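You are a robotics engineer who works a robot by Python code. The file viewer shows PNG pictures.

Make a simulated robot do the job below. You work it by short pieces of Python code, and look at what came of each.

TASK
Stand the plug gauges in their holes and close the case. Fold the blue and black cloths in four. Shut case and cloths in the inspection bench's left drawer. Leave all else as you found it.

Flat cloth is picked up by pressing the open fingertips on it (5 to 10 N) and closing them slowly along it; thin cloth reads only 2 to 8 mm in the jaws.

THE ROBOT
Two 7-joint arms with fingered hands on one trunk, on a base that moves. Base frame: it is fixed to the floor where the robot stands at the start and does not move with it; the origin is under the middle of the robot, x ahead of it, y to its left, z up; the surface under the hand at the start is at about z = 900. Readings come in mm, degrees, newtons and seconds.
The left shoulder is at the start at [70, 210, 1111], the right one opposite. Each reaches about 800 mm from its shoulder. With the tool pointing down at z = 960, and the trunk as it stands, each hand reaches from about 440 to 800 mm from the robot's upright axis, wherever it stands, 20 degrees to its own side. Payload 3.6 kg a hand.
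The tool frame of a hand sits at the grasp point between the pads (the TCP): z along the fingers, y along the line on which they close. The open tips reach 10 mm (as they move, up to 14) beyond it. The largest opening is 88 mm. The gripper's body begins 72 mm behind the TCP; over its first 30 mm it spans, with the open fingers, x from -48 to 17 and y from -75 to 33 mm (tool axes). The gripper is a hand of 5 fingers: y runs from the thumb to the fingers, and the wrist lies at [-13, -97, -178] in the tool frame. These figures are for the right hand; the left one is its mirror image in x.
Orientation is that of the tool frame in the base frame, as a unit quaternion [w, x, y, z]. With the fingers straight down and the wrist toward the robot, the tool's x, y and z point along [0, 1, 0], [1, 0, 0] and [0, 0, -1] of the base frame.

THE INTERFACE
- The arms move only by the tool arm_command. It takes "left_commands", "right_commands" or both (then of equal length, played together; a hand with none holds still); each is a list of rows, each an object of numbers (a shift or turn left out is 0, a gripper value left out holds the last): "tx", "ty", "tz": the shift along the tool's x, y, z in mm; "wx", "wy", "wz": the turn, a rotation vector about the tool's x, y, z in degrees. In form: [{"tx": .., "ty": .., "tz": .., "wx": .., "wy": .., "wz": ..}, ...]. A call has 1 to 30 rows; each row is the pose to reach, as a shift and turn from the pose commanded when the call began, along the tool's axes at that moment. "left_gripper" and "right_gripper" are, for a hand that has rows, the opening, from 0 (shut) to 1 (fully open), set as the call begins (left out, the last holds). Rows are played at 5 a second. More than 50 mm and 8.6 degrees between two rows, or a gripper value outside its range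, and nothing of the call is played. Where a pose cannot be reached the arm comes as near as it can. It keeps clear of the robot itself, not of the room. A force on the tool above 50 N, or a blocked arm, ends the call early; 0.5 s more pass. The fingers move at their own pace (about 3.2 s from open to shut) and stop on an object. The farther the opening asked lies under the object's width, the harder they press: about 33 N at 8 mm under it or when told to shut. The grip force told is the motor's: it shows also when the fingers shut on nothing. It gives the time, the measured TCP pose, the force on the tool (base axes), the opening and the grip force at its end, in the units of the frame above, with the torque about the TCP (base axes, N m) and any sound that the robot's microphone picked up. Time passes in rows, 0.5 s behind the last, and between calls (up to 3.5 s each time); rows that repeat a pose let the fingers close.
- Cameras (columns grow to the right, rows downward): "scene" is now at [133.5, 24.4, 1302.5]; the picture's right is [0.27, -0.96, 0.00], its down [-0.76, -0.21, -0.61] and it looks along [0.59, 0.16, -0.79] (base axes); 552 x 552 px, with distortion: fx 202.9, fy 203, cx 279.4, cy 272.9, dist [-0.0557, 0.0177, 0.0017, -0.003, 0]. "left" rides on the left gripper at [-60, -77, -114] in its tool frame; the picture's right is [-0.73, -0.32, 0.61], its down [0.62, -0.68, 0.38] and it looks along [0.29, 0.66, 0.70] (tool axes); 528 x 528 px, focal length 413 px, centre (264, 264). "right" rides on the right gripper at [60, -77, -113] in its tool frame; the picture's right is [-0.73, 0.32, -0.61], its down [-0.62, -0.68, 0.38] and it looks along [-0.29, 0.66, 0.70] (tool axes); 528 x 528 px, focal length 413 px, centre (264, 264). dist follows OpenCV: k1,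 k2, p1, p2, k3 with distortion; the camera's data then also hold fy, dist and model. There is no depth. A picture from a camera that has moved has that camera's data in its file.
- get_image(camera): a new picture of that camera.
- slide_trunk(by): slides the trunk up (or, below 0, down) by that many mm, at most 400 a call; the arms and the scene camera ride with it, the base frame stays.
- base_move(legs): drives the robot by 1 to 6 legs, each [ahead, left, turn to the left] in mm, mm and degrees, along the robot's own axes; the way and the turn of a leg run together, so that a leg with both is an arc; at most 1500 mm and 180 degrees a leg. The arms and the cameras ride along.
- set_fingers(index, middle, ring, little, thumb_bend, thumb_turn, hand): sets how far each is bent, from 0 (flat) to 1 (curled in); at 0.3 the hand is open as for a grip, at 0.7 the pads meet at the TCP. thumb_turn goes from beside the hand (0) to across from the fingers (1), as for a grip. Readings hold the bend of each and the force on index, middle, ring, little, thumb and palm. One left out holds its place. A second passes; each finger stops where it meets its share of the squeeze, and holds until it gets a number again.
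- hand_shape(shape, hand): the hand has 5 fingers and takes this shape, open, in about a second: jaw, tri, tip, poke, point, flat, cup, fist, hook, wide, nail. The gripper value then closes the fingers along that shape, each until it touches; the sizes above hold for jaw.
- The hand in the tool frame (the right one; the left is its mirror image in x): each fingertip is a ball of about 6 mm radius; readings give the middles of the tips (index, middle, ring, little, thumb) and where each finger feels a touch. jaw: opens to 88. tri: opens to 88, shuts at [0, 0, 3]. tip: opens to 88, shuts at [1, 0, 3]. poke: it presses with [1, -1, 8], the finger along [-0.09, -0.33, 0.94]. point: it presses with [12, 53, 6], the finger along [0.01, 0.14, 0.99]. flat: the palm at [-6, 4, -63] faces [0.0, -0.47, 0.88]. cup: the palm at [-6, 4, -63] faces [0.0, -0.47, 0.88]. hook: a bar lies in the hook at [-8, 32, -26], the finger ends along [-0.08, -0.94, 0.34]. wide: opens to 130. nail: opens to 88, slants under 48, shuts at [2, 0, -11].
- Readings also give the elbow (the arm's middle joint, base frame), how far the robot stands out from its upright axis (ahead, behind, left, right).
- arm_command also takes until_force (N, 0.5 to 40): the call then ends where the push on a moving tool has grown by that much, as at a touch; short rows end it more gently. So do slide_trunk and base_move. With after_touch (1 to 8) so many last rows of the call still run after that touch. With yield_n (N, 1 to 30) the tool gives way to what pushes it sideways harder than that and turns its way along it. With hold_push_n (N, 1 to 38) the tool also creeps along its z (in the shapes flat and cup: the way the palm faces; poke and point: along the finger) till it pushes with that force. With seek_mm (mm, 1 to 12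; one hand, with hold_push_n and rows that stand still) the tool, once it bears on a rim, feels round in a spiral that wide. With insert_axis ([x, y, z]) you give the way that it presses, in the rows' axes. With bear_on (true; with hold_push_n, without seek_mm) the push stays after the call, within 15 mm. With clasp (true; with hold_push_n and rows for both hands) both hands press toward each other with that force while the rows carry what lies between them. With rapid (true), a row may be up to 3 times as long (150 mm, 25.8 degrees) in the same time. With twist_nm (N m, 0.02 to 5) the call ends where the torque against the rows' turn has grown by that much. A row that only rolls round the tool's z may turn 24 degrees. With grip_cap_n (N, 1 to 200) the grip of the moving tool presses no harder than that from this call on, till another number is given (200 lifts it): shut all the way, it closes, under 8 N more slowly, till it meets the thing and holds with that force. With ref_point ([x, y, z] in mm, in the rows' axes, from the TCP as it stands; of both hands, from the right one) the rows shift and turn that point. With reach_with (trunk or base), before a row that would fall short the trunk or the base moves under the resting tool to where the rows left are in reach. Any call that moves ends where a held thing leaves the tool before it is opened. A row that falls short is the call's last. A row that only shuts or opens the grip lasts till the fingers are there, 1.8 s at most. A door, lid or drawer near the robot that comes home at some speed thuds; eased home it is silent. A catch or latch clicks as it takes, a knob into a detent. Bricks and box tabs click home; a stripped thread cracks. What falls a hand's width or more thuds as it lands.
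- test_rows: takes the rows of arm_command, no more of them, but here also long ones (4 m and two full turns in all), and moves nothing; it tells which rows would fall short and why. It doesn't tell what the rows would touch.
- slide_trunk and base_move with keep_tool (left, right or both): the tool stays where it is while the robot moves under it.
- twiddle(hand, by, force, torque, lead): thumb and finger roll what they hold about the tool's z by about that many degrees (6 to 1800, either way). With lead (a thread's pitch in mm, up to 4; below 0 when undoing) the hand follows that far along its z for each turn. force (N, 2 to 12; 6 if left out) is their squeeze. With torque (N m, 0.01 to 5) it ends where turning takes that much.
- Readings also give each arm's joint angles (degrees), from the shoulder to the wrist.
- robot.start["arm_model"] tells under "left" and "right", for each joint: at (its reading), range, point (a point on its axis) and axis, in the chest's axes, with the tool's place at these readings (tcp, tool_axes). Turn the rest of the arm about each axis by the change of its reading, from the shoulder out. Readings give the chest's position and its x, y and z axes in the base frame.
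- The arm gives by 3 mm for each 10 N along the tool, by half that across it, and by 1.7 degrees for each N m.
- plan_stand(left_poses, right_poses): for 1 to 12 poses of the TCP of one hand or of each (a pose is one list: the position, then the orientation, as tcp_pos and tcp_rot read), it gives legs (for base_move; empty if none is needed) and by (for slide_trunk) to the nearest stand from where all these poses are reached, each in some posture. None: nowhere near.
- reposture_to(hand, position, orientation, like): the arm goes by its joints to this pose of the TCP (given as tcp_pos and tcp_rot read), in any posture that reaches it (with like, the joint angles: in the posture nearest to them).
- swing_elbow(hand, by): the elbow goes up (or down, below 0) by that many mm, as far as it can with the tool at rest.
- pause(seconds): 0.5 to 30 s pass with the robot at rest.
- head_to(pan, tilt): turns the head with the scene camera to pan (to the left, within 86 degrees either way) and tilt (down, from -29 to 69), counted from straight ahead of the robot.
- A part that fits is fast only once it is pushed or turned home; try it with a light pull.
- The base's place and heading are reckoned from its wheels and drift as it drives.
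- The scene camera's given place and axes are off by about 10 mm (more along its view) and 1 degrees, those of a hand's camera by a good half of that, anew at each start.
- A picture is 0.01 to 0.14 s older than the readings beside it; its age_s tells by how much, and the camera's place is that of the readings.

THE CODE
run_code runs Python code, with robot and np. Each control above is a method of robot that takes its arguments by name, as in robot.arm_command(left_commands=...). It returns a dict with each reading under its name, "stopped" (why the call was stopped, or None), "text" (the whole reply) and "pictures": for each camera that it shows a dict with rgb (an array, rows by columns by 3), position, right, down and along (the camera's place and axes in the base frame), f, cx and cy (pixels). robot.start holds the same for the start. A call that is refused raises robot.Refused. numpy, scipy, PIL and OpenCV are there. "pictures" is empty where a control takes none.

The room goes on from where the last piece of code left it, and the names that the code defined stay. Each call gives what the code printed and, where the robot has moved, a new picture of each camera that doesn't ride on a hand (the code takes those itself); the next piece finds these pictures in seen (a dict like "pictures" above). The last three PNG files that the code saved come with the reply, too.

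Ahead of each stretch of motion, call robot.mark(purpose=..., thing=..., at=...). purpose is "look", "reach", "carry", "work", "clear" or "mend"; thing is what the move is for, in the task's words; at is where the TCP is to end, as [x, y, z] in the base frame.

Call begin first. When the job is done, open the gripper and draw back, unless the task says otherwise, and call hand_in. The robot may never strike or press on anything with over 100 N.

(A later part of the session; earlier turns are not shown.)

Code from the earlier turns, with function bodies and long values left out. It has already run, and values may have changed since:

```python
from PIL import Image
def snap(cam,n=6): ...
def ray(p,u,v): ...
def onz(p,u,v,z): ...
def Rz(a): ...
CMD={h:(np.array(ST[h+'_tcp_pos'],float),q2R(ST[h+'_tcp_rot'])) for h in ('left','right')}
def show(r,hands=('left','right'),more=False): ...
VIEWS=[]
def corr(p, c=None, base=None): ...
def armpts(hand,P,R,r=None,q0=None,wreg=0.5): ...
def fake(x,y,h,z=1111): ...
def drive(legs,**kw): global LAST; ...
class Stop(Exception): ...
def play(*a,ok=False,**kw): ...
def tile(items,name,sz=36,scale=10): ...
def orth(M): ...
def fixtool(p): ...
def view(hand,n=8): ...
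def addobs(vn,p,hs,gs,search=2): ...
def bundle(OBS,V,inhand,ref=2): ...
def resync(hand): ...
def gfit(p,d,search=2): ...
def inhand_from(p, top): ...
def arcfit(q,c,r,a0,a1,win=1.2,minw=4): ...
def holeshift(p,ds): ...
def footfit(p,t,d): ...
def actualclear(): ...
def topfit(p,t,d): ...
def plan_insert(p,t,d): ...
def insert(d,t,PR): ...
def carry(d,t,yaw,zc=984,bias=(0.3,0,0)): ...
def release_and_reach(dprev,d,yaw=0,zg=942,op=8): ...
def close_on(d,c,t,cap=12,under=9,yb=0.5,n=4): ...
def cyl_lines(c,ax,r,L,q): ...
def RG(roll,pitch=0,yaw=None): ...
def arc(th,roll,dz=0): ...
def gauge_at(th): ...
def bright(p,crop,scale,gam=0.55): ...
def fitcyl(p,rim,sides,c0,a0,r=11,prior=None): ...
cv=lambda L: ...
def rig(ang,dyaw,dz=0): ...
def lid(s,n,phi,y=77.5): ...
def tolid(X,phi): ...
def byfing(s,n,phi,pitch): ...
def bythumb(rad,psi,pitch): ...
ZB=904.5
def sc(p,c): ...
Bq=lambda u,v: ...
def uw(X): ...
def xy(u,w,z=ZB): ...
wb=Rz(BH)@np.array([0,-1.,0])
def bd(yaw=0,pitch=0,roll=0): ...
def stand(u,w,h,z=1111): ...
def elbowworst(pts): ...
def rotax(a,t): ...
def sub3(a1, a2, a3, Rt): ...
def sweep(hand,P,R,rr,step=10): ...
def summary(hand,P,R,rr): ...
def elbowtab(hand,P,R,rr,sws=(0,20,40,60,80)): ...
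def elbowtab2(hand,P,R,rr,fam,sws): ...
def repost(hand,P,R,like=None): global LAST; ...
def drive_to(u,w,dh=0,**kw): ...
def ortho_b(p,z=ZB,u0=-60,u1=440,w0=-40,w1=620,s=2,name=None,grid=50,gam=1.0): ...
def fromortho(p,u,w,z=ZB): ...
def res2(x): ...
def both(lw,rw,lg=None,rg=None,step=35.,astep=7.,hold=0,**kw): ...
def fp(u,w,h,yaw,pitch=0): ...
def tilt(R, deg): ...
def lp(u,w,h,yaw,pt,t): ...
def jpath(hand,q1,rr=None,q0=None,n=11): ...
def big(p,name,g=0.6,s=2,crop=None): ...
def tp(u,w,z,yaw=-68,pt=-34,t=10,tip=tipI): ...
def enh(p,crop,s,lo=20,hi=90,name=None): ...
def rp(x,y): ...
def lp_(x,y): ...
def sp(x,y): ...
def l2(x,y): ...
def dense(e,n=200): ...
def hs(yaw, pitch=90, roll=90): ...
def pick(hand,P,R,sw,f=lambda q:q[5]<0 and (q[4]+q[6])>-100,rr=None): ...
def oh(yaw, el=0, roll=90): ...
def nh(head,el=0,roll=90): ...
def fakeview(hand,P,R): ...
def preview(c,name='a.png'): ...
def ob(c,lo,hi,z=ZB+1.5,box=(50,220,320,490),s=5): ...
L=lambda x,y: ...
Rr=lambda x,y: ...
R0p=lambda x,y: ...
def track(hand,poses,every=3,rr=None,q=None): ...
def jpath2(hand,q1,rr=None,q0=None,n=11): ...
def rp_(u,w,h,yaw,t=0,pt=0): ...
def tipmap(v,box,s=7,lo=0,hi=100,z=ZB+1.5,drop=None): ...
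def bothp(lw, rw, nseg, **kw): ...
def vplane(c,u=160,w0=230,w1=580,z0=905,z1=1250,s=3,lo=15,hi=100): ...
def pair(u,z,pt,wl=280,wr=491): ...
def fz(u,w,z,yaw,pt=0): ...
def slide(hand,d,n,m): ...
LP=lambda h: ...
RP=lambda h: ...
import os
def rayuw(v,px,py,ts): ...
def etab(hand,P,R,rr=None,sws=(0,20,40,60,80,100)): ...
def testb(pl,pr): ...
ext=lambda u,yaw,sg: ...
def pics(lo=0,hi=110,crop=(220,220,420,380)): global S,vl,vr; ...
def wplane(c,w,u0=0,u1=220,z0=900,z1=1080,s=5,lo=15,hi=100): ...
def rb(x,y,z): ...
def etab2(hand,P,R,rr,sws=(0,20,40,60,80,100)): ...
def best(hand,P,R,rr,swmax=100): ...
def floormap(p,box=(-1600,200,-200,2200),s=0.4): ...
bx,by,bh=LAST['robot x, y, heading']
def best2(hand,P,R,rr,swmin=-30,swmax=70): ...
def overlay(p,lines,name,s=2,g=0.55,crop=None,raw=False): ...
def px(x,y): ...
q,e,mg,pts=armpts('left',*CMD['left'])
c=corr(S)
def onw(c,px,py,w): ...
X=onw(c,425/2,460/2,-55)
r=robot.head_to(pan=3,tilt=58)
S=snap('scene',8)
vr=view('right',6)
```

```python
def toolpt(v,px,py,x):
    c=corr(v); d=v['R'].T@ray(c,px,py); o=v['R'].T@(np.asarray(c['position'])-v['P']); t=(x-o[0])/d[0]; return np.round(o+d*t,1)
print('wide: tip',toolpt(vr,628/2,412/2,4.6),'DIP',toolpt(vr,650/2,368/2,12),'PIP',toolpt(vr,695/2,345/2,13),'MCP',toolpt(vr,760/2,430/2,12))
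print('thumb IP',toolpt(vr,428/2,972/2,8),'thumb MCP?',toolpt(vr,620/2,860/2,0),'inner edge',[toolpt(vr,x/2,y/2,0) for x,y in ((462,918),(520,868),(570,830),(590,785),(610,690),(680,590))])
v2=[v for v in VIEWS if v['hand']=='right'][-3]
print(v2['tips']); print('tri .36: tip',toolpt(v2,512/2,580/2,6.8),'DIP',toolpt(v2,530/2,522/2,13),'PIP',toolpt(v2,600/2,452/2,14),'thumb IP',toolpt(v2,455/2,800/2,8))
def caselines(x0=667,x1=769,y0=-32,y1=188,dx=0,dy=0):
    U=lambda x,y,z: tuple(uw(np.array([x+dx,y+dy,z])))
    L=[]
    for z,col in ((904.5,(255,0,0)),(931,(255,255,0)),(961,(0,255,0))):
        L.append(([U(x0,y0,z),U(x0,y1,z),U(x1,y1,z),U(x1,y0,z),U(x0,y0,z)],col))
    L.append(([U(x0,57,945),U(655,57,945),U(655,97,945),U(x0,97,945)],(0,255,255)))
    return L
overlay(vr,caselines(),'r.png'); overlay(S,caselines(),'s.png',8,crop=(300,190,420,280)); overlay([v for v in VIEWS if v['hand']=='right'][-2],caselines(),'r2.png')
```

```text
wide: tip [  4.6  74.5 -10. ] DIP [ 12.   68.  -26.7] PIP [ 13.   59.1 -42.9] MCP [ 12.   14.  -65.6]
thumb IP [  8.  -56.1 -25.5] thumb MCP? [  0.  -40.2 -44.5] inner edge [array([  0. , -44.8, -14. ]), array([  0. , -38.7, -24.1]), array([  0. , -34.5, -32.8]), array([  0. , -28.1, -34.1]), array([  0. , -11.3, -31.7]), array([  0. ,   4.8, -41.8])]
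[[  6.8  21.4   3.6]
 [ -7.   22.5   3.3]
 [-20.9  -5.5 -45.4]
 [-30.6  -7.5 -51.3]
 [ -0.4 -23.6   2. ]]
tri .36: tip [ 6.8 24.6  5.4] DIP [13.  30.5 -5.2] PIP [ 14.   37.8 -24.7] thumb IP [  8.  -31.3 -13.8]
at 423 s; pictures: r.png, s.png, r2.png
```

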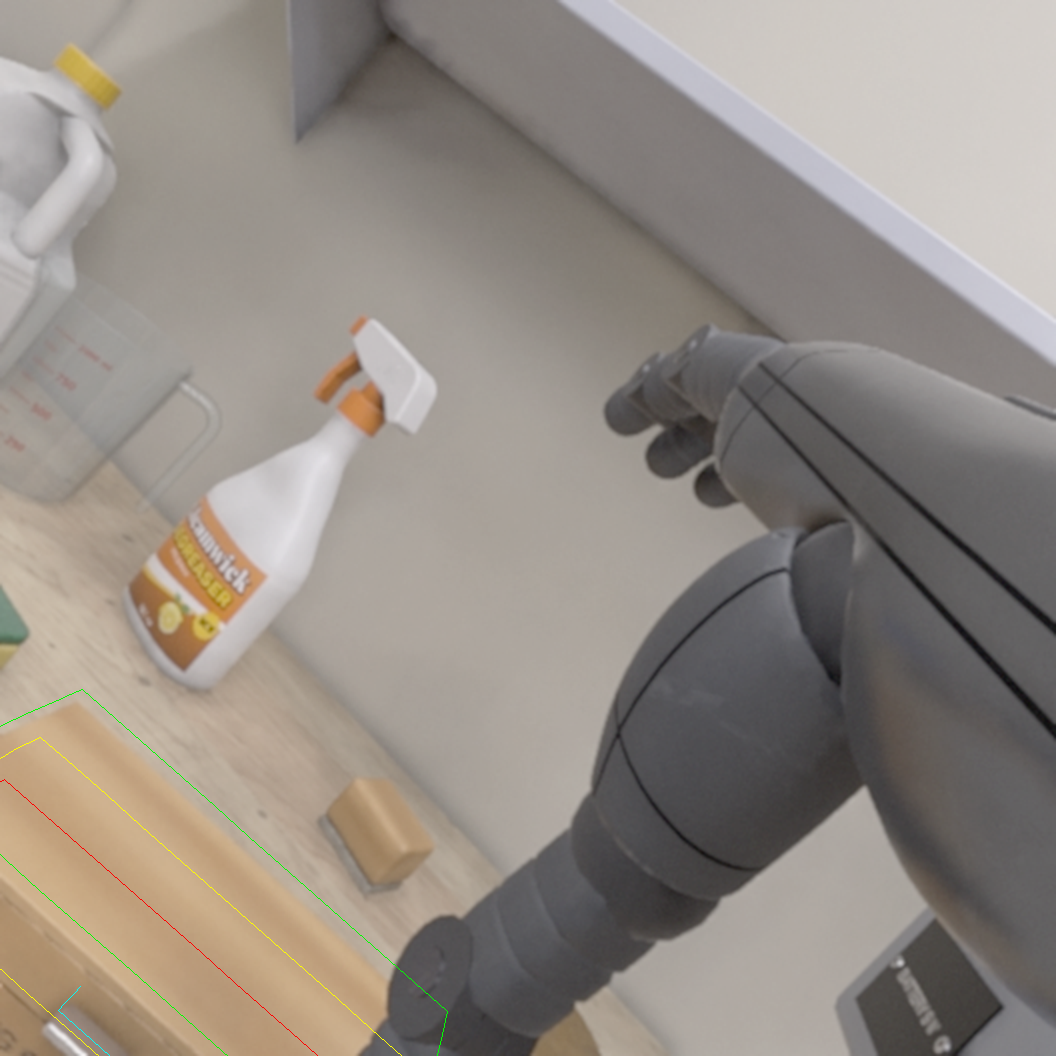

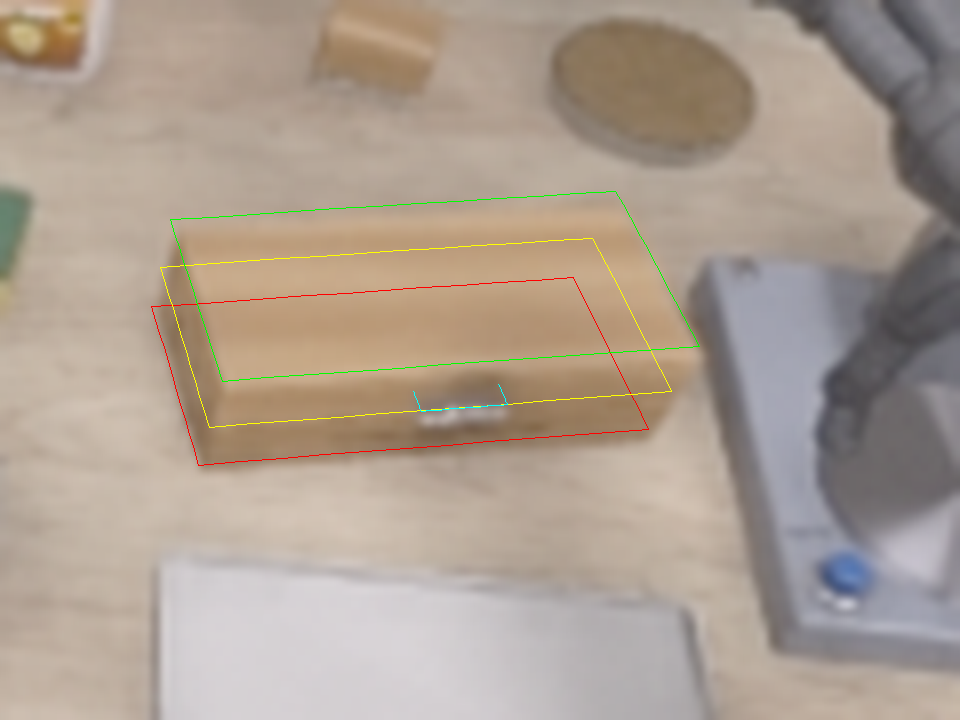

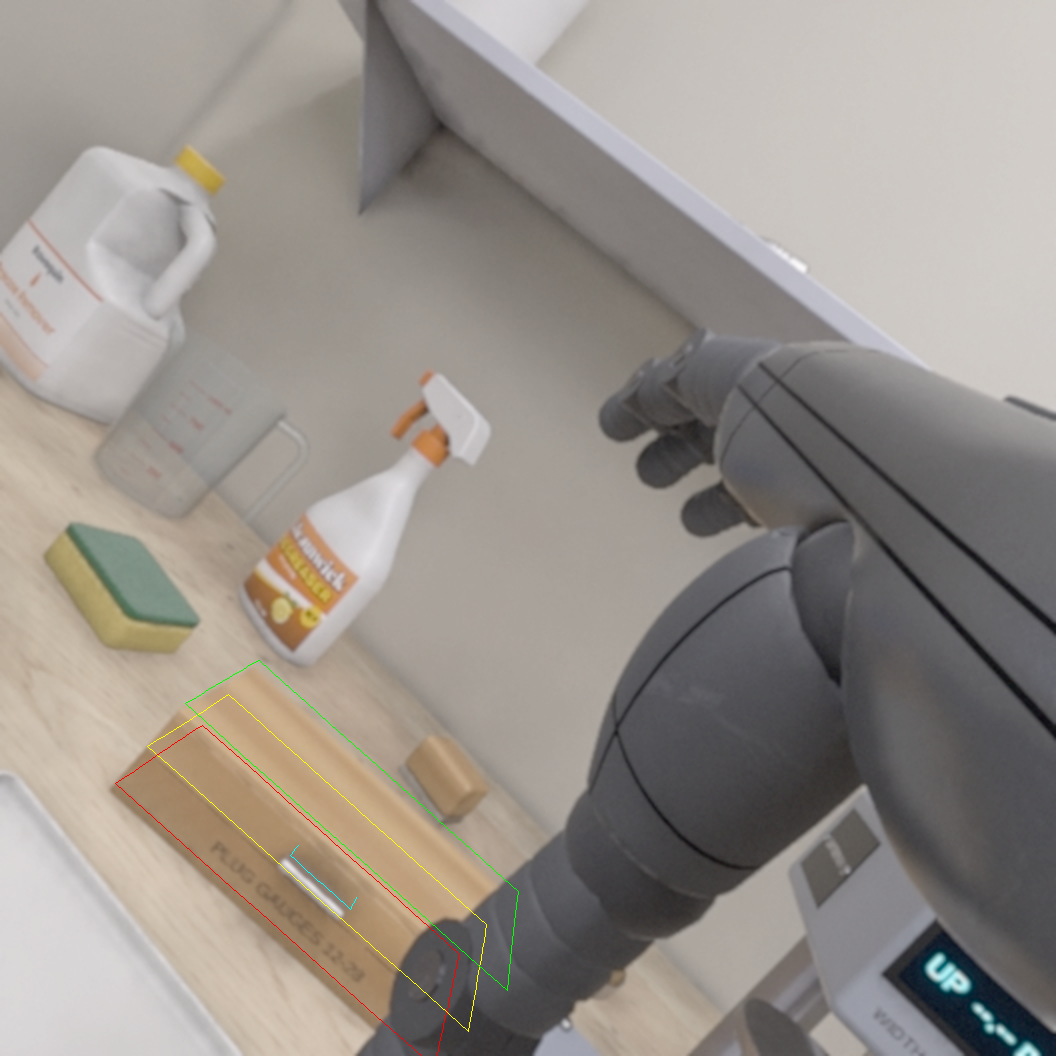

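```python
S=snap('scene',14)
ob(corr(S),0,125,z=ZB+3,box=(-20,240,250,610),s=4).save('o.png')
ob(corr(S),0,170,z=ZB+5,box=(130,430,-20,300),s=4).save('o2.png')
```

```text
at 423 s; pictures: o.png, o2.png
```

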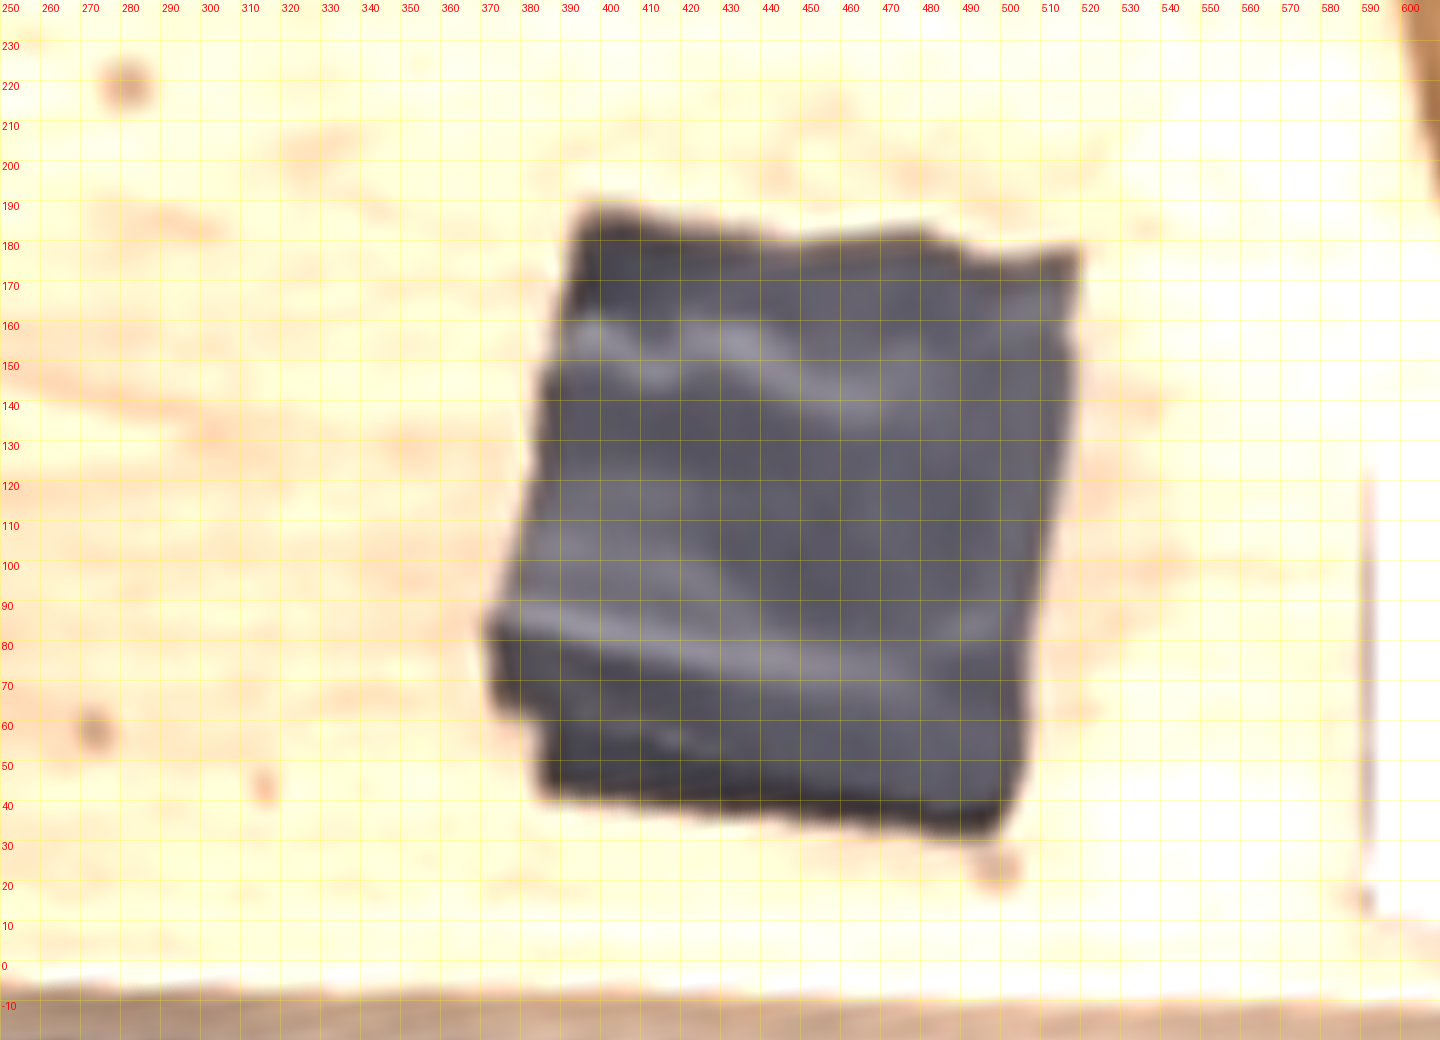

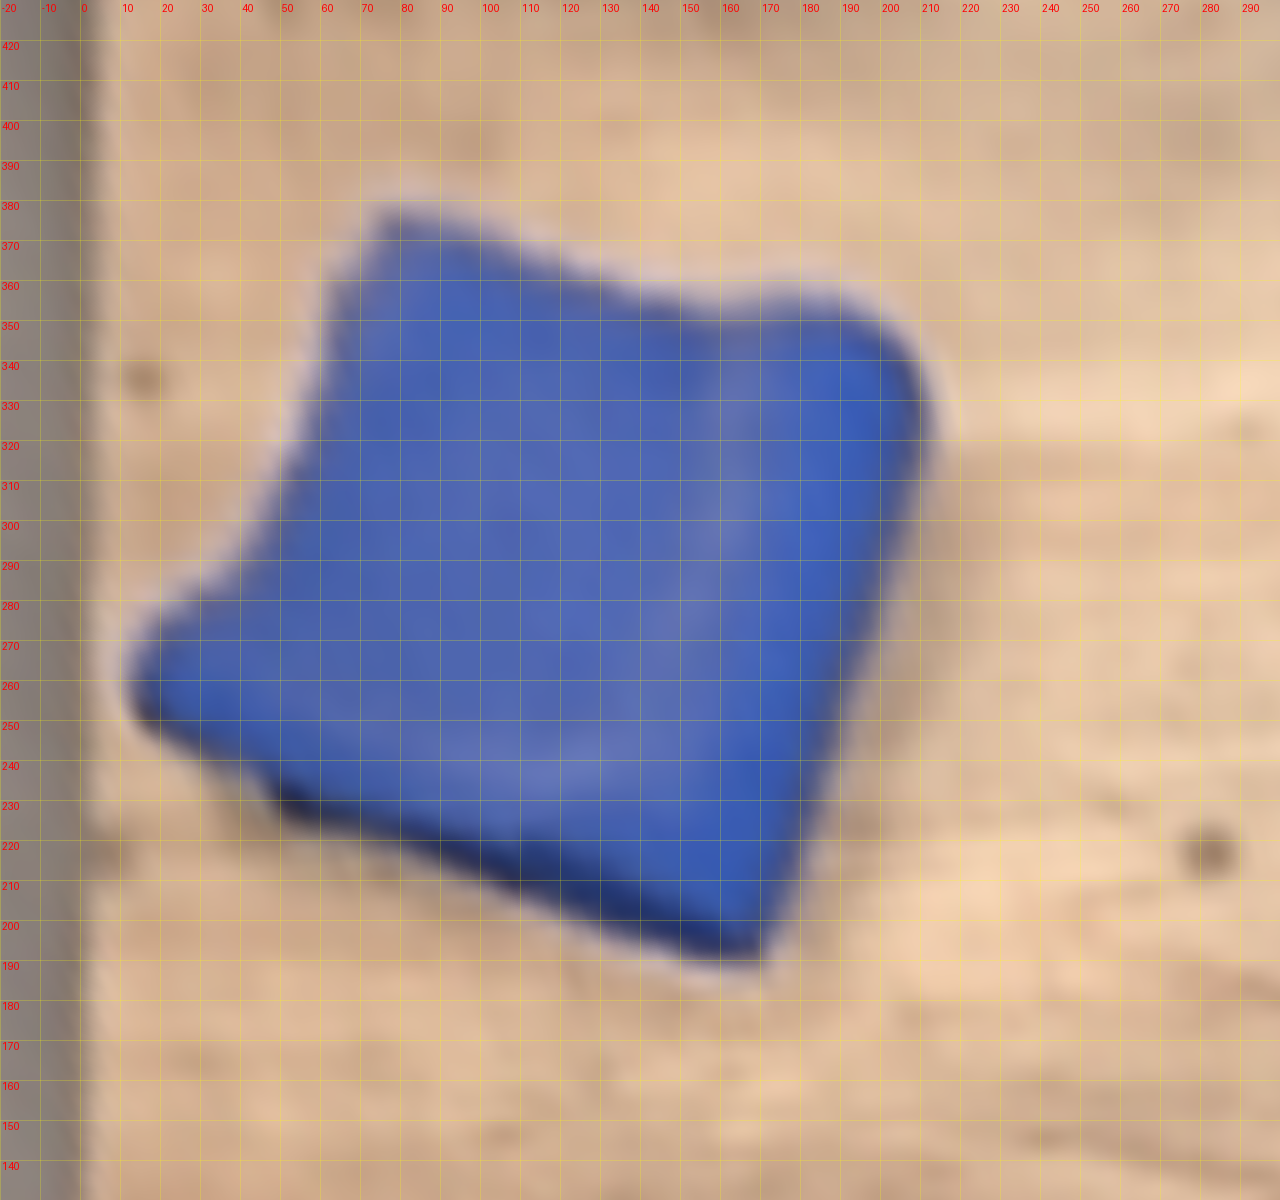

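```python
lw=[(xy(-85,470,978),bd(-26,46)),(xy(0,465,972),bd(-62,16)),fz(48,476,945,-86,2),fz(50,479,928,-90,0.5)]
rw=[(xy(125,690,1090),bd(42,33)),(xy(140,590,1020),bd(62,18)),fz(143,505,950,78,4),fz(143,493,928,81,1.5)]
pl,pr=bothp(lw,rw,[4.5,6.5,4.5,1.6])
ql=track('left',pl,3); qr=track('right',pr,3)
print(testb(pl,pr))
cw=[(50,479,912,0),(45,465,985,0),(20,440,1030,0),(-70,385,1028,0),(-140,330,1000,0),(-170,285,900,0),(-172,265,878,0),(-172,310,856,0),(-172,365,830,0),(-172,410,795,3),(-172,428,765,6)]
L2=[fz(u,w,z,-88,-p) for u,w,z,p in cw]; R2_=[fz(u+93,w+(14 if u>0 else 5),z,83,p+2) for u,w,z,p in cw]
track('left',L2,1,q=ql); track('right',R2_,1,q=qr)
print(testb(pl[::2]+L2,pr[::2]+R2_))
```

```text
0 [-169.  486.  952.] [-33, 22, -44, 109, 35, 45, -43] err 0.0 m 33 elb [-536.  218. 1054.]
3 [-106.  474.  972.] [-35, 13, -26, 125, 57, 1, -62] err 0.0 m 19 elb [-545.  259. 1049.]
6 [-58. 468. 976.] [-23, 5, -15, 128, 39, -39, -42] err 0.0 m 16 elb [-482.  290. 1017.]
9 [-19. 466. 973.] [2, 20, -24, 119, 47, -57, -29] err 0.0 m 24 elb [-356.  208. 1020.]
12 [ 17. 469. 964.] [30, 30, -46, 102, 66, -59, -32] err 0.0 m 22 elb [-241.  160. 1083.]
15 [ 48. 476. 948.] [52, 27, -67, 83, 84, -60, -47] err 0.0 m 21 elb [-164.  179. 1144.]
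17 [ 50. 479. 932.] [56, 25, -75, 78, 90, -58, -53] err 0.0 m 23 elb [-151.  186. 1156.]
0 [ 110.  741. 1134.] [5, 41, 4, 120, 58, -42, -10] err 0.0 m 24 elb [-303.  923. 1080.]
3 [ 121.  703. 1101.] [13, 43, -8, 112, 67, -43, -18] err 0.0 m 32 elb [-270.  927. 1095.]
6 [ 130.  659. 1068.] [24, 42, -21, 104, 72, -47, -25] err 0.0 m 34 elb [-231.  913. 1103.]
9 [ 137.  612. 1036.] [35, 37, -34, 94, 75, -51, -31] err 0.0 m 30 elb [-189.  889. 1114.]
12 [141. 560. 997.] [46, 31, -48, 81, 79, -54, -38] err 0.0 m 27 elb [-144.  849. 1131.]
15 [143. 504. 952.] [56, 19, -63, 62, 84, -57, -47] err 0.0 m 24 elb [-104.  783. 1153.]
17 [143. 493. 932.] [58, 15, -68, 55, 87, -56, -52] err 0.0 m 25 elb [ -97.  760. 1159.]
every row is in reach
left fingertips at the last pose, as now bent (base frame): [[554.0, 326.0, 928.0], [568.0, 323.0, 929.0], [581.0, 320.0, 932.0], [593.0, 315.0, 943.0], [568.0, 368.0, 928.0]]
right fingertips at the last pose, as now bent (base frame): [[672.0, 380.0, 945.0], [686.0, 375.0, 944.0], [699.0, 370.0, 947.0], [711.0, 359.0, 965.0], [626.0, 246.0, 943.0]]
0 [ 50. 479. 916.] [56, 25, -77, 77, 89, -55, -52] err 0.0 m 26 elb [-152.  188. 1153.]
1 [ 45. 465. 988.] [64, 31, -78, 88, 93, -58, -44] err 0.0 m 23 elb [-147.  157. 1193.]
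2 [  20.  440. 1034.] [69, 39, -79, 99, 96, -59, -39] err 0.0 m 22 elb [-160.  120. 1223.]
3 [ -70.  385. 1032.] [65, 58, -81, 121, 93, -55, -36] err 0.0 m 23 elb [-232.   52. 1236.]
4 [-140.  330. 1004.] [57, 74, -83, 132, 92, -48, -44] err 0.0 m 12 elb [-311.   14. 1253.]
5 [-170.  285.  904.] [44, 76, -88, 121, 93, -36, -63] err 0.0 m 23 elb [-335.   12. 1237.]
6 [-172.  265.  882.] [39, 76, -86, 116, 98, -35, -72] err 0.0 m 28 elb [-340.   12. 1232.]
7 [-172.  310.  860.] [37, 68, -87, 116, 86, -33, -60] err 0.0 m 28 elb [-320.   27. 1200.]
8 [-172.  365.  834.] [35, 58, -87, 113, 71, -33, -46] err 0.0 m 31 elb [-297.   54. 1159.]
9 [-172.  410.  798.] [32, 48, -87, 108, 58, -36, -34] err 0.0 m 36 elb [-281.   92. 1117.]
10 [-172.  428.  768.] [29, 41, -86, 101, 52, -39, -32] err 0.0 m 42 elb [-278.  119. 1093.]
0 [143. 493. 916.] [58, 13, -68, 50, 90, -55, -59] err 0.0 m 26 elb [ -97.  750. 1156.]
1 [138. 479. 988.] [64, 17, -71, 62, 90, -58, -46] err 0.0 m 23 elb [ -84.  772. 1187.]
2 [ 113.  454. 1034.] [69, 19, -75, 73, 89, -58, -34] err 0.0 m 23 elb [ -77.  781. 1210.]
3 [  23.  390. 1032.] [70, 17, -83, 91, 76, -53, -9] err 0.0 m 28 elb [ -75.  769. 1209.]
4 [ -47.  335. 1004.] [67, 9, -88, 95, 62, -51, 8] err 0.0 m 30 elb [ -80.  729. 1189.]
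5 [-77. 290. 904.] [55, 0, -93, 80, 52, -43, 6] err 0.0 m 23 elb [-115.  679. 1133.]
6 [-79. 270. 882.] [52, -5, -92, 72, 52, -42, 2] err 0.0 m 18 elb [-131.  655. 1120.]
7 [-79. 315. 860.] [48, 3, -91, 78, 49, -41, 0] err 0.0 m 26 elb [-135.  697. 1105.]
8 [-79. 370. 834.] [45, 12, -91, 83, 49, -38, -4] err 0.0 m 35 elb [-145.  746. 1093.]
9 [-79. 415. 798.] [41, 19, -91, 83, 53, -29, -12] err 0.0 m 42 elb [-162.  784. 1083.]
10 [-79. 433. 768.] [39, 20, -93, 78, 63, -20, -24] err 0.0 m 43 elb [-171.  791. 1078.]
every row is in reach
left fingertips at the last pose, as now bent (base frame): [[349.0, 423.0, 762.0], [363.0, 420.0, 763.0], [376.0, 417.0, 766.0], [388.0, 412.0, 777.0], [361.0, 465.0, 767.0]]
right fingertips at the last pose, as now bent (base frame): [[465.0, 484.0, 790.0], [479.0, 480.0, 789.0], [492.0, 475.0, 792.0], [504.0, 462.0, 809.0], [424.0, 350.0, 772.0]]
at 423 s; pictures: scene
```

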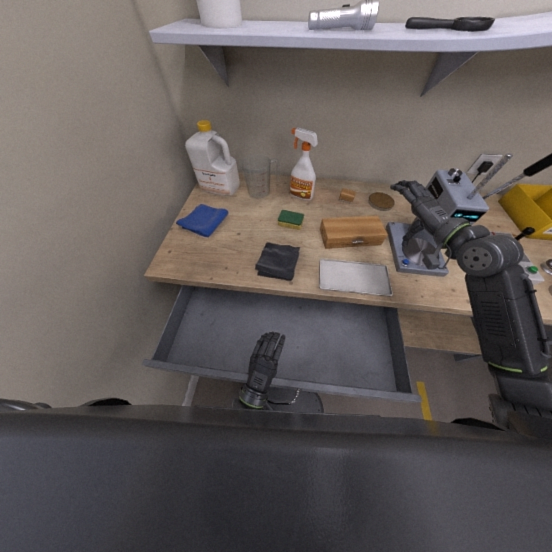

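```python
cw=[(50,479,912,0),(45,483,985,0),(20,495,1030,0),(-70,535,1028,0),(-140,560,1000,0),(-168,572,920,0),(-170,575,878,0),(-170,622,856,0),(-170,677,830,0),(-170,722,795,3),(-170,742,765,6)]
L2=[fz(u,w,z,-85 if u>0 else -78,-p) for u,w,z,p in cw]; R2_=[fz(u+93,w+(14 if u>0 else 0),z,83 if u>0 else 88,p+2) for u,w,z,p in cw]
track('left',L2,1,q=ql); track('right',R2_,1,q=qr)
print(testb(pl[::2]+L2,pr[::2]+R2_))
```

```text
0 [ 50. 479. 916.] [55, 25, -77, 79, 87, -53, -47] err 0.0 m 28 elb [-154.  185. 1152.]
1 [ 45. 483. 988.] [63, 29, -78, 89, 89, -57, -38] err 0.0 m 24 elb [-143.  166. 1189.]
2 [  20.  495. 1034.] [69, 32, -80, 98, 89, -57, -28] err 0.0 m 24 elb [-139.  154. 1216.]
3 [ -70.  535. 1032.] [69, 32, -87, 119, 67, -54, 6] err 0.0 m 25 elb [-141.  152. 1214.]
4 [-140.  560. 1004.] [64, 28, -93, 128, 50, -57, 22] err 0.0 m 16 elb [-143.  170. 1186.]
5 [-168.  572.  924.] [52, 26, -98, 122, 35, -53, 22] err 0.0 m 22 elb [-171.  183. 1131.]
6 [-170.  575.  882.] [46, 25, -98, 115, 32, -49, 18] err 0.0 m 29 elb [-189.  189. 1107.]
7 [-170.  622.  860.] [42, 16, -96, 105, 30, -49, 17] err 0.0 m 32 elb [-193.  236. 1083.]
8 [-170.  677.  834.] [38, 6, -95, 92, 29, -48, 14] err 0.0 m 29 elb [-203.  293. 1065.]
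9 [-170.  722.  798.] [34, -6, -94, 75, 30, -46, 9] err 0.0 m 17 elb [-220.  355. 1058.]
10 [-170.  742.  768.] [30, -14, -92, 60, 31, -43, 2] err 0.0 m 9 elb [-238.  397. 1058.]
0 [143. 493. 916.] [58, 13, -68, 50, 90, -55, -59] err 0.0 m 26 elb [ -97.  750. 1156.]
1 [138. 497. 988.] [64, 20, -71, 64, 91, -59, -47] err 0.0 m 22 elb [ -87.  786. 1187.]
2 [ 113.  509. 1034.] [68, 27, -74, 79, 92, -59, -37] err 0.0 m 22 elb [ -89.  825. 1210.]
3 [  23.  535. 1032.] [66, 40, -78, 103, 90, -55, -30] err 0.0 m 26 elb [-120.  888. 1212.]
4 [ -47.  560. 1004.] [61, 50, -81, 118, 81, -50, -22] err 0.0 m 26 elb [-157.  930. 1205.]
5 [-75. 572. 924.] [50, 51, -85, 116, 72, -42, -26] err 0.0 m 28 elb [-181.  934. 1173.]
6 [-77. 575. 882.] [46, 49, -85, 110, 72, -38, -31] err 0.0 m 34 elb [-188.  927. 1154.]
7 [-77. 622. 860.] [43, 54, -85, 107, 81, -35, -44] err 0.0 m 37 elb [-209.  948. 1161.]
8 [-77. 677. 834.] [38, 59, -83, 101, 94, -33, -63] err 0.0 m 43 elb [-231.  965. 1166.]
9 [-77. 722. 798.] [29, 59, -75, 90, 112, -36, -88] err 0.0 m 45 elb [-252.  967. 1152.]
10 [-77. 742. 768.] [20, 54, -64, 79, 118, -42, -102] err 0.0 m 39 elb [-267.  954. 1126.]
left hand would fall short: row 20 (row 20: the arm would meet the robot's body; short by 23.0 mm and 2.0 degrees; the last pose is in reach with the trunk moved by -50.0 mm; with reach_with the robot looks for a place from which the rows are in reach)
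left fingertips at the last pose, as now bent (base frame): [[288.0, 114.0, 762.0], [303.0, 114.0, 763.0], [316.0, 114.0, 766.0], [329.0, 111.0, 777.0], [293.0, 158.0, 768.0]]
right fingertips at the last pose, as now bent (base frame): [[396.0, 183.0, 791.0], [410.0, 180.0, 790.0], [423.0, 177.0, 793.0], [436.0, 164.0, 810.0], [366.0, 46.0, 772.0]]
at 423 s; pictures: scene
```

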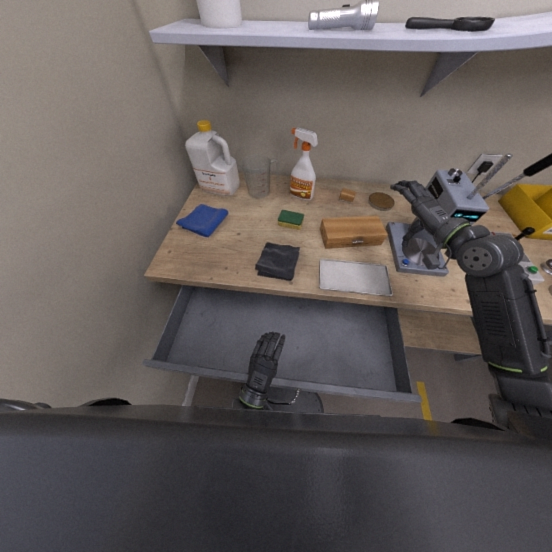

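```python
cw=[(50,479,912,0),(45,483,985,0),(20,492,1030,0),(-70,520,1028,0),(-140,535,1000,0),(-168,542,920,0),(-168,545,878,0),(-168,592,856,0),(-168,647,830,0),(-168,692,795,3),(-168,712,765,6)]
L2=[fz(u,w,z,-85 if u>0 else -80,-p) for u,w,z,p in cw]; R2_=[fz(u+93,w+(14 if u>0 else 0),z,83 if u>0 else 88,p+2) for u,w,z,p in cw]
t=testb(pl[::2]+L2,pr[::2]+R2_); print(t[:250])
robot.mark(purpose='reach',thing='black cloth',at=xy(50,479,928).tolist())
r=play(left=pl,right=pr,lg=0.31,rg=0.21,ok=True,more=True)
vl=view('left',5); vr=view('right',5); S=snap('scene',8)
A=tipmap(vl,(10,210,400,600),s=4,hi=110,z=ZB+5); B=tipmap(vr,(10,210,360,560),s=4,hi=110,z=ZB+5)
W=Image.new('RGB',(A.width*2,A.height)); W.paste(A,(0,0)); W.paste(B,(A.width,0)); W.save('lr.png')
A=big(vl,'l.png',0.5,1.5); B=big(vr,'r.png',0.5,1.5)
W=Image.new('RGB',(A.width*2,A.height)); W.paste(A,(0,0)); W.paste(B,(A.width,0)); W.save('lr2.png'); os.remove('l.png'); os.remove('r.png')
```

```text
every row is in reach
left fingertips at the last pose, as now bent (base frame): [[295.0, 143.0, 762.0], [310.0, 143.0, 763.0], [323.0, 142.0, 766.0], [336.0, 138.0, 777.0], [302.0, 187.0, 768.0]]
right fingertips at the last pose, as now bent (base
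t 427.3 stopped: None
  left P [563.8 346.8 931.3] z [0.0, -0.014, -1.0] y [-0.215, -0.977, 0.014] F [-0.2, -0.2, 0.6] gap 28.9 grip 0.0 ff [0.0, 0.1, 0.0, 0.0, 0.1, 0.1]
   q [43.8, 20.0, -54.3, 79.7, 74.7, -70.4, -54.1] elbow [399.0, 660.0, 1107.0] tips [[-4.7, 19.7, 3.3], [10.3, 20.1, 3.0], [22.4, 20.7, 0.4], [35.7, 22.3, -10.9], [0.1, -19.7, 1.9]] bend [0.58, 0.58, 0.57, 0.57, 0.57, 1.0] T [0.06, 0.02, 0.02]
  right P [651.8 313.6 931.5] z [0.01, 0.022, -1.0] y [0.365, 0.931, 0.025] F [0.1, -0.9, -0.1] gap 28.5 grip 0.1 ff [0.0, 0.1, 0.0, 0.0, 0.1, 0.0]
   q [50.0, 11.0, -48.4, 57.4, 70.4, -64.9, -52.9] elbow [346.0, 122.0, 1128.0] tips [[5.5, 18.9, 3.1], [-9.3, 20.1, 2.3], [-23.7, 20.2, 0.5], [-35.7, 21.9, -10.3], [0.0, -20.8, 1.7]] bend [0.58, 0.58, 0.57, 0.57, 0.57, 1.0] T [0.14, 0.02, 0.03]
  extra {"left joints allow a turn about the tool's z of": [50.0, -80.0], "right joints allow a turn about the tool's z of": [70.0, -20.0], 'stops so far': 1}
at 427 s; pictures: scene, lr.png, lr2.png
```

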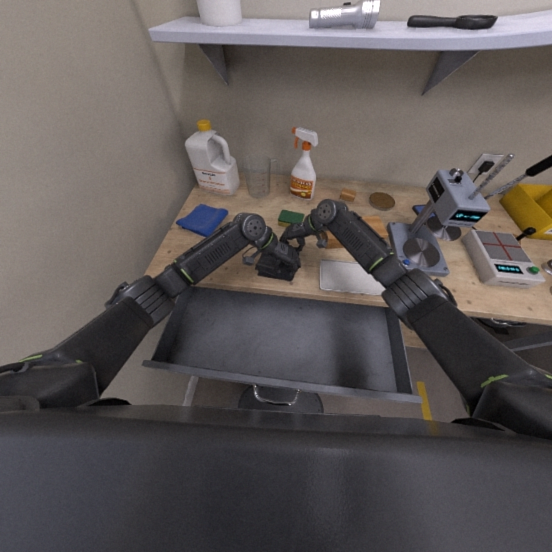

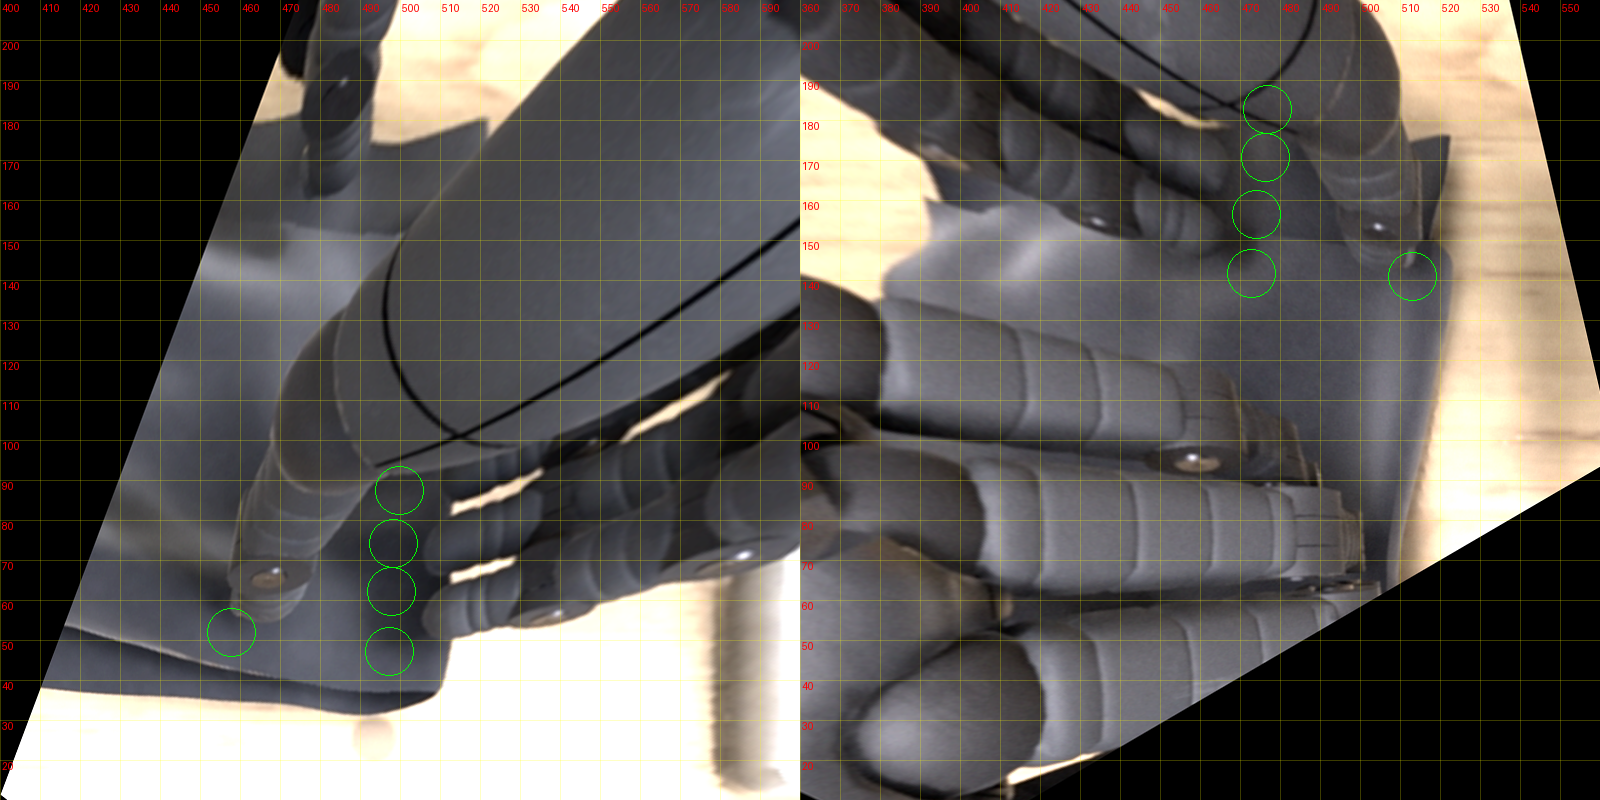

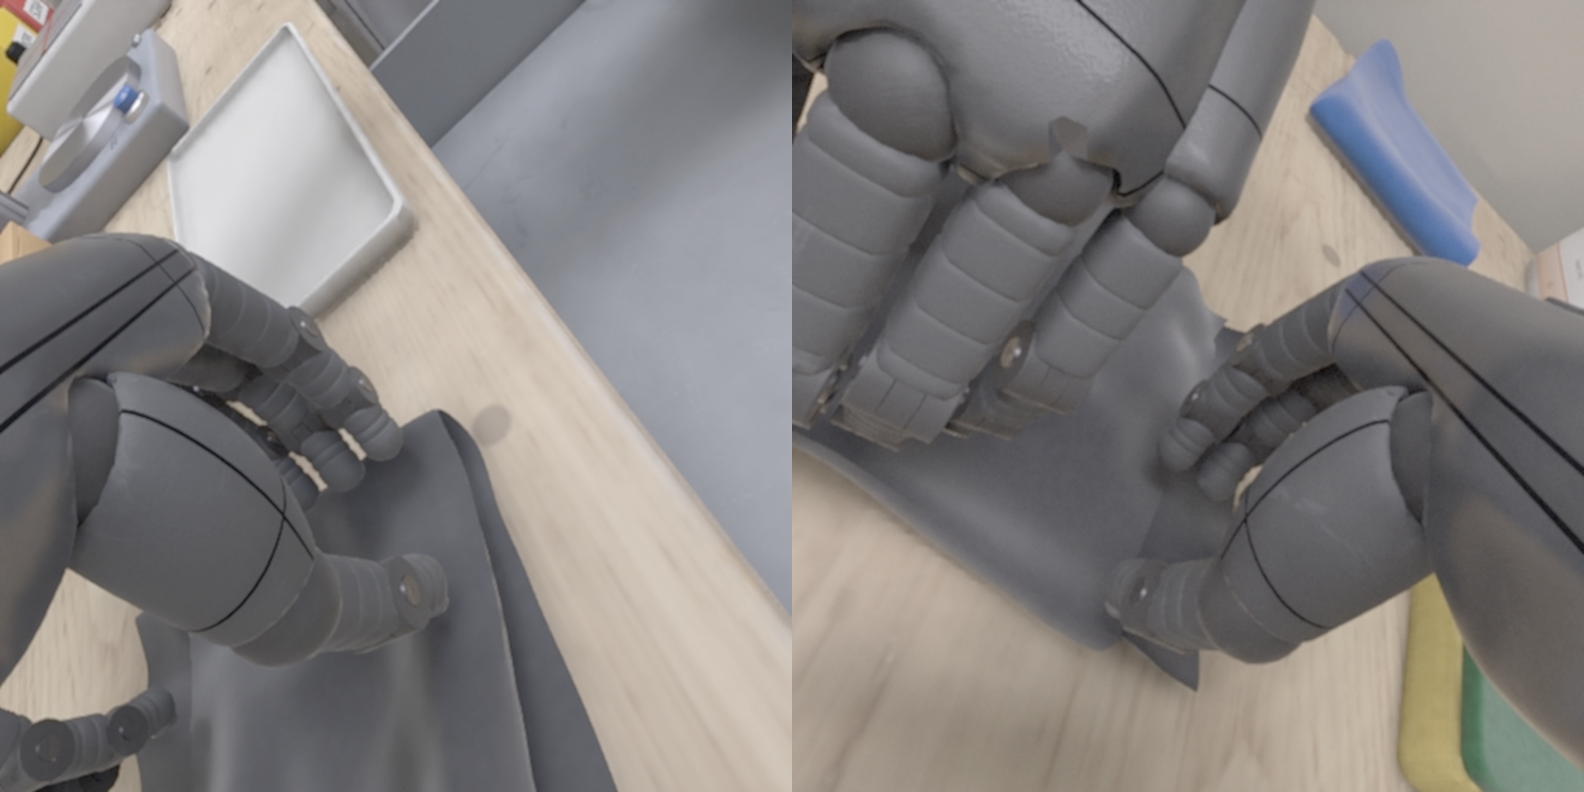

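```python
robot.mark(purpose='reach',thing='black cloth',at=xy(51,481,914).tolist())
pl,pr=bothp([fz(51,481.5,914,-90,0.5)],[fz(142,494,914,81,1.5)],[3])
r=play(left=pl,right=pr,ok=True)
r=play(left=[CMD['left']]*5,right=[CMD['right']]*5,hold_push_n=7,ok=True,more=True)
if not r['stopped']:
    r=play(left=[CMD['left']]*9,right=[CMD['right']]*9,lg=0,rg=0,hold_push_n=8,grip_cap_n=10,ok=True,more=True)
def gaps(r):
    for h in ('left','right'):
        T=np.array(r[h+'_fingertips']); print(h,round(np.linalg.norm(T[0]-T[4]),1),round(np.linalg.norm(T[1]-T[4]),1))
gaps(r); pics(crop=(190,180,390,340))
```

```text
t 429.7 stopped: None
  left P [563.7 343.5 917.5] z [0.0, -0.014, -1.0] y [-0.215, -0.977, 0.014] F [-0.5, 0.0, 0.7] gap 28.9 grip 0.1 ff [0.0, 0.0, 0.0, 0.1, 0.0, 0.1]
  right P [650.3 311.7 918. ] z [0.01, 0.022, -1.0] y [0.365, 0.931, 0.025] F [0.1, -0.9, 0.5] gap 25.4 grip 0.0 ff [0.1, 0.0, 0.0, 0.0, 0.0, 0.1]
  extra {"left joints allow a turn about the tool's z of": [50.0, -90.0], "right joints allow a turn about the tool's z of": [70.0, -20.0], 'stops so far': 1}
t 431.4 stopped: None
  left P [564.  342.5 913.7] z [0.002, -0.02, -1.0] y [-0.213, -0.977, 0.019] F [0.2, -0.7, 6.9] gap 26.3 grip 0.0 ff [0.0, 0.0, 0.1, 0.0, 0.1, 0.1]
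   q [45.0, 19.8, -58.5, 76.1, 77.3, -66.1, -56.2] elbow [402.0, 658.0, 1111.0] tips [[-5.7, 19.5, 3.9], [8.9, 18.3, 4.0], [22.4, 20.7, 0.4], [35.7, 22.3, -10.9], [0.1, -19.7, 1.9]] bend [0.57, 0.58, 0.57, 0.57, 0.57, 1.0] T [-0.13, -0.01, 0.09]
  right P [650.4 313.  912.2] z [0.013, 0.024, -1.0] y [0.365, 0.931, 0.027] F [0.6, -0.8, 6.1] gap 21.2 grip 2.5 ff [0.0, 0.1, 0.1, 0.0, 0.0, 0.0]
   q [49.1, 9.8, -48.2, 53.6, 70.9, -62.8, -56.4] elbow [345.1, 128.0, 1124.0] tips [[4.9, 15.9, 3.4], [-9.2, 15.9, 3.1], [-22.3, 13.0, 0.3], [-35.3, 15.2, -11.0], [-0.2, -12.3, 0.7]] bend [0.61, 0.61, 0.64, 0.64, 0.61, 1.0] T [0.22, 0.04, 0.03]
  extra {'left_mean force': [-0.11, -0.42, 4.19], 'right_mean force': [0.39, -0.96, 3.67], "left joints allow a turn about the tool's z of": [50.0, -90.0], "right joints allow a turn about the tool's z of": [70.0, -20.0], 'stops so far': 1}
t 434.9 stopped: None
  left P [563.6 342.9 913.2] z [-0.001, -0.01, -1.0] y [-0.217, -0.976, 0.01] F [0.6, -1.9, 7.5] gap 0.0 grip 9.8 ff [0.0, 0.1, 0.0, 0.1, 0.1, 0.1]
   q [45.3, 19.6, -58.7, 75.7, 77.1, -66.5, -56.1] elbow [402.0, 656.0, 1111.0] tips [[-1.6, 0.6, 3.4], [8.9, -0.9, 3.7], [22.8, -1.0, 0.0], [36.5, 0.2, -10.2], [2.5, -4.3, 2.4]] bend [0.7, 0.71, 0.72, 0.72, 0.32, 1.0] T [0.06, -0.06, 0.01]
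  right P [650.5 313.4 912.3] z [0.013, 0.028, -1.0] y [0.365, 0.93, 0.031] F [0.1, 0.8, 8.2] gap 7.5 grip 10.0 ff [0.1, 0.0, 0.0, 0.1, 0.0, 0.1]
   q [49.1, 9.6, -48.1, 53.1, 71.0, -62.8, -56.7] elbow [345.0, 128.9, 1124.0] tips [[5.3, 10.2, 3.6], [-9.4, 8.0, 3.1], [-22.5, 5.2, -0.6], [-35.9, 5.5, -10.3], [1.1, -6.1, 0.8]] bend [0.67, 0.68, 0.7, 0.71, 0.67, 1.0] T [0.22, 0.07, 0.03]
  extra {'left_mean force': [0.48, -1.26, 7.64], 'right_mean force': [0.2, 0.24, 8.57], "left joints allow a turn about the tool's z of": [50.0, -90.0], "right joints allow a turn about the tool's z of": [70.0, -20.0], 'stops so far': 1}
left 6.5 7.4
right 17.1 17.7
at 435 s; pictures: scene, s.png, lr2.png
```

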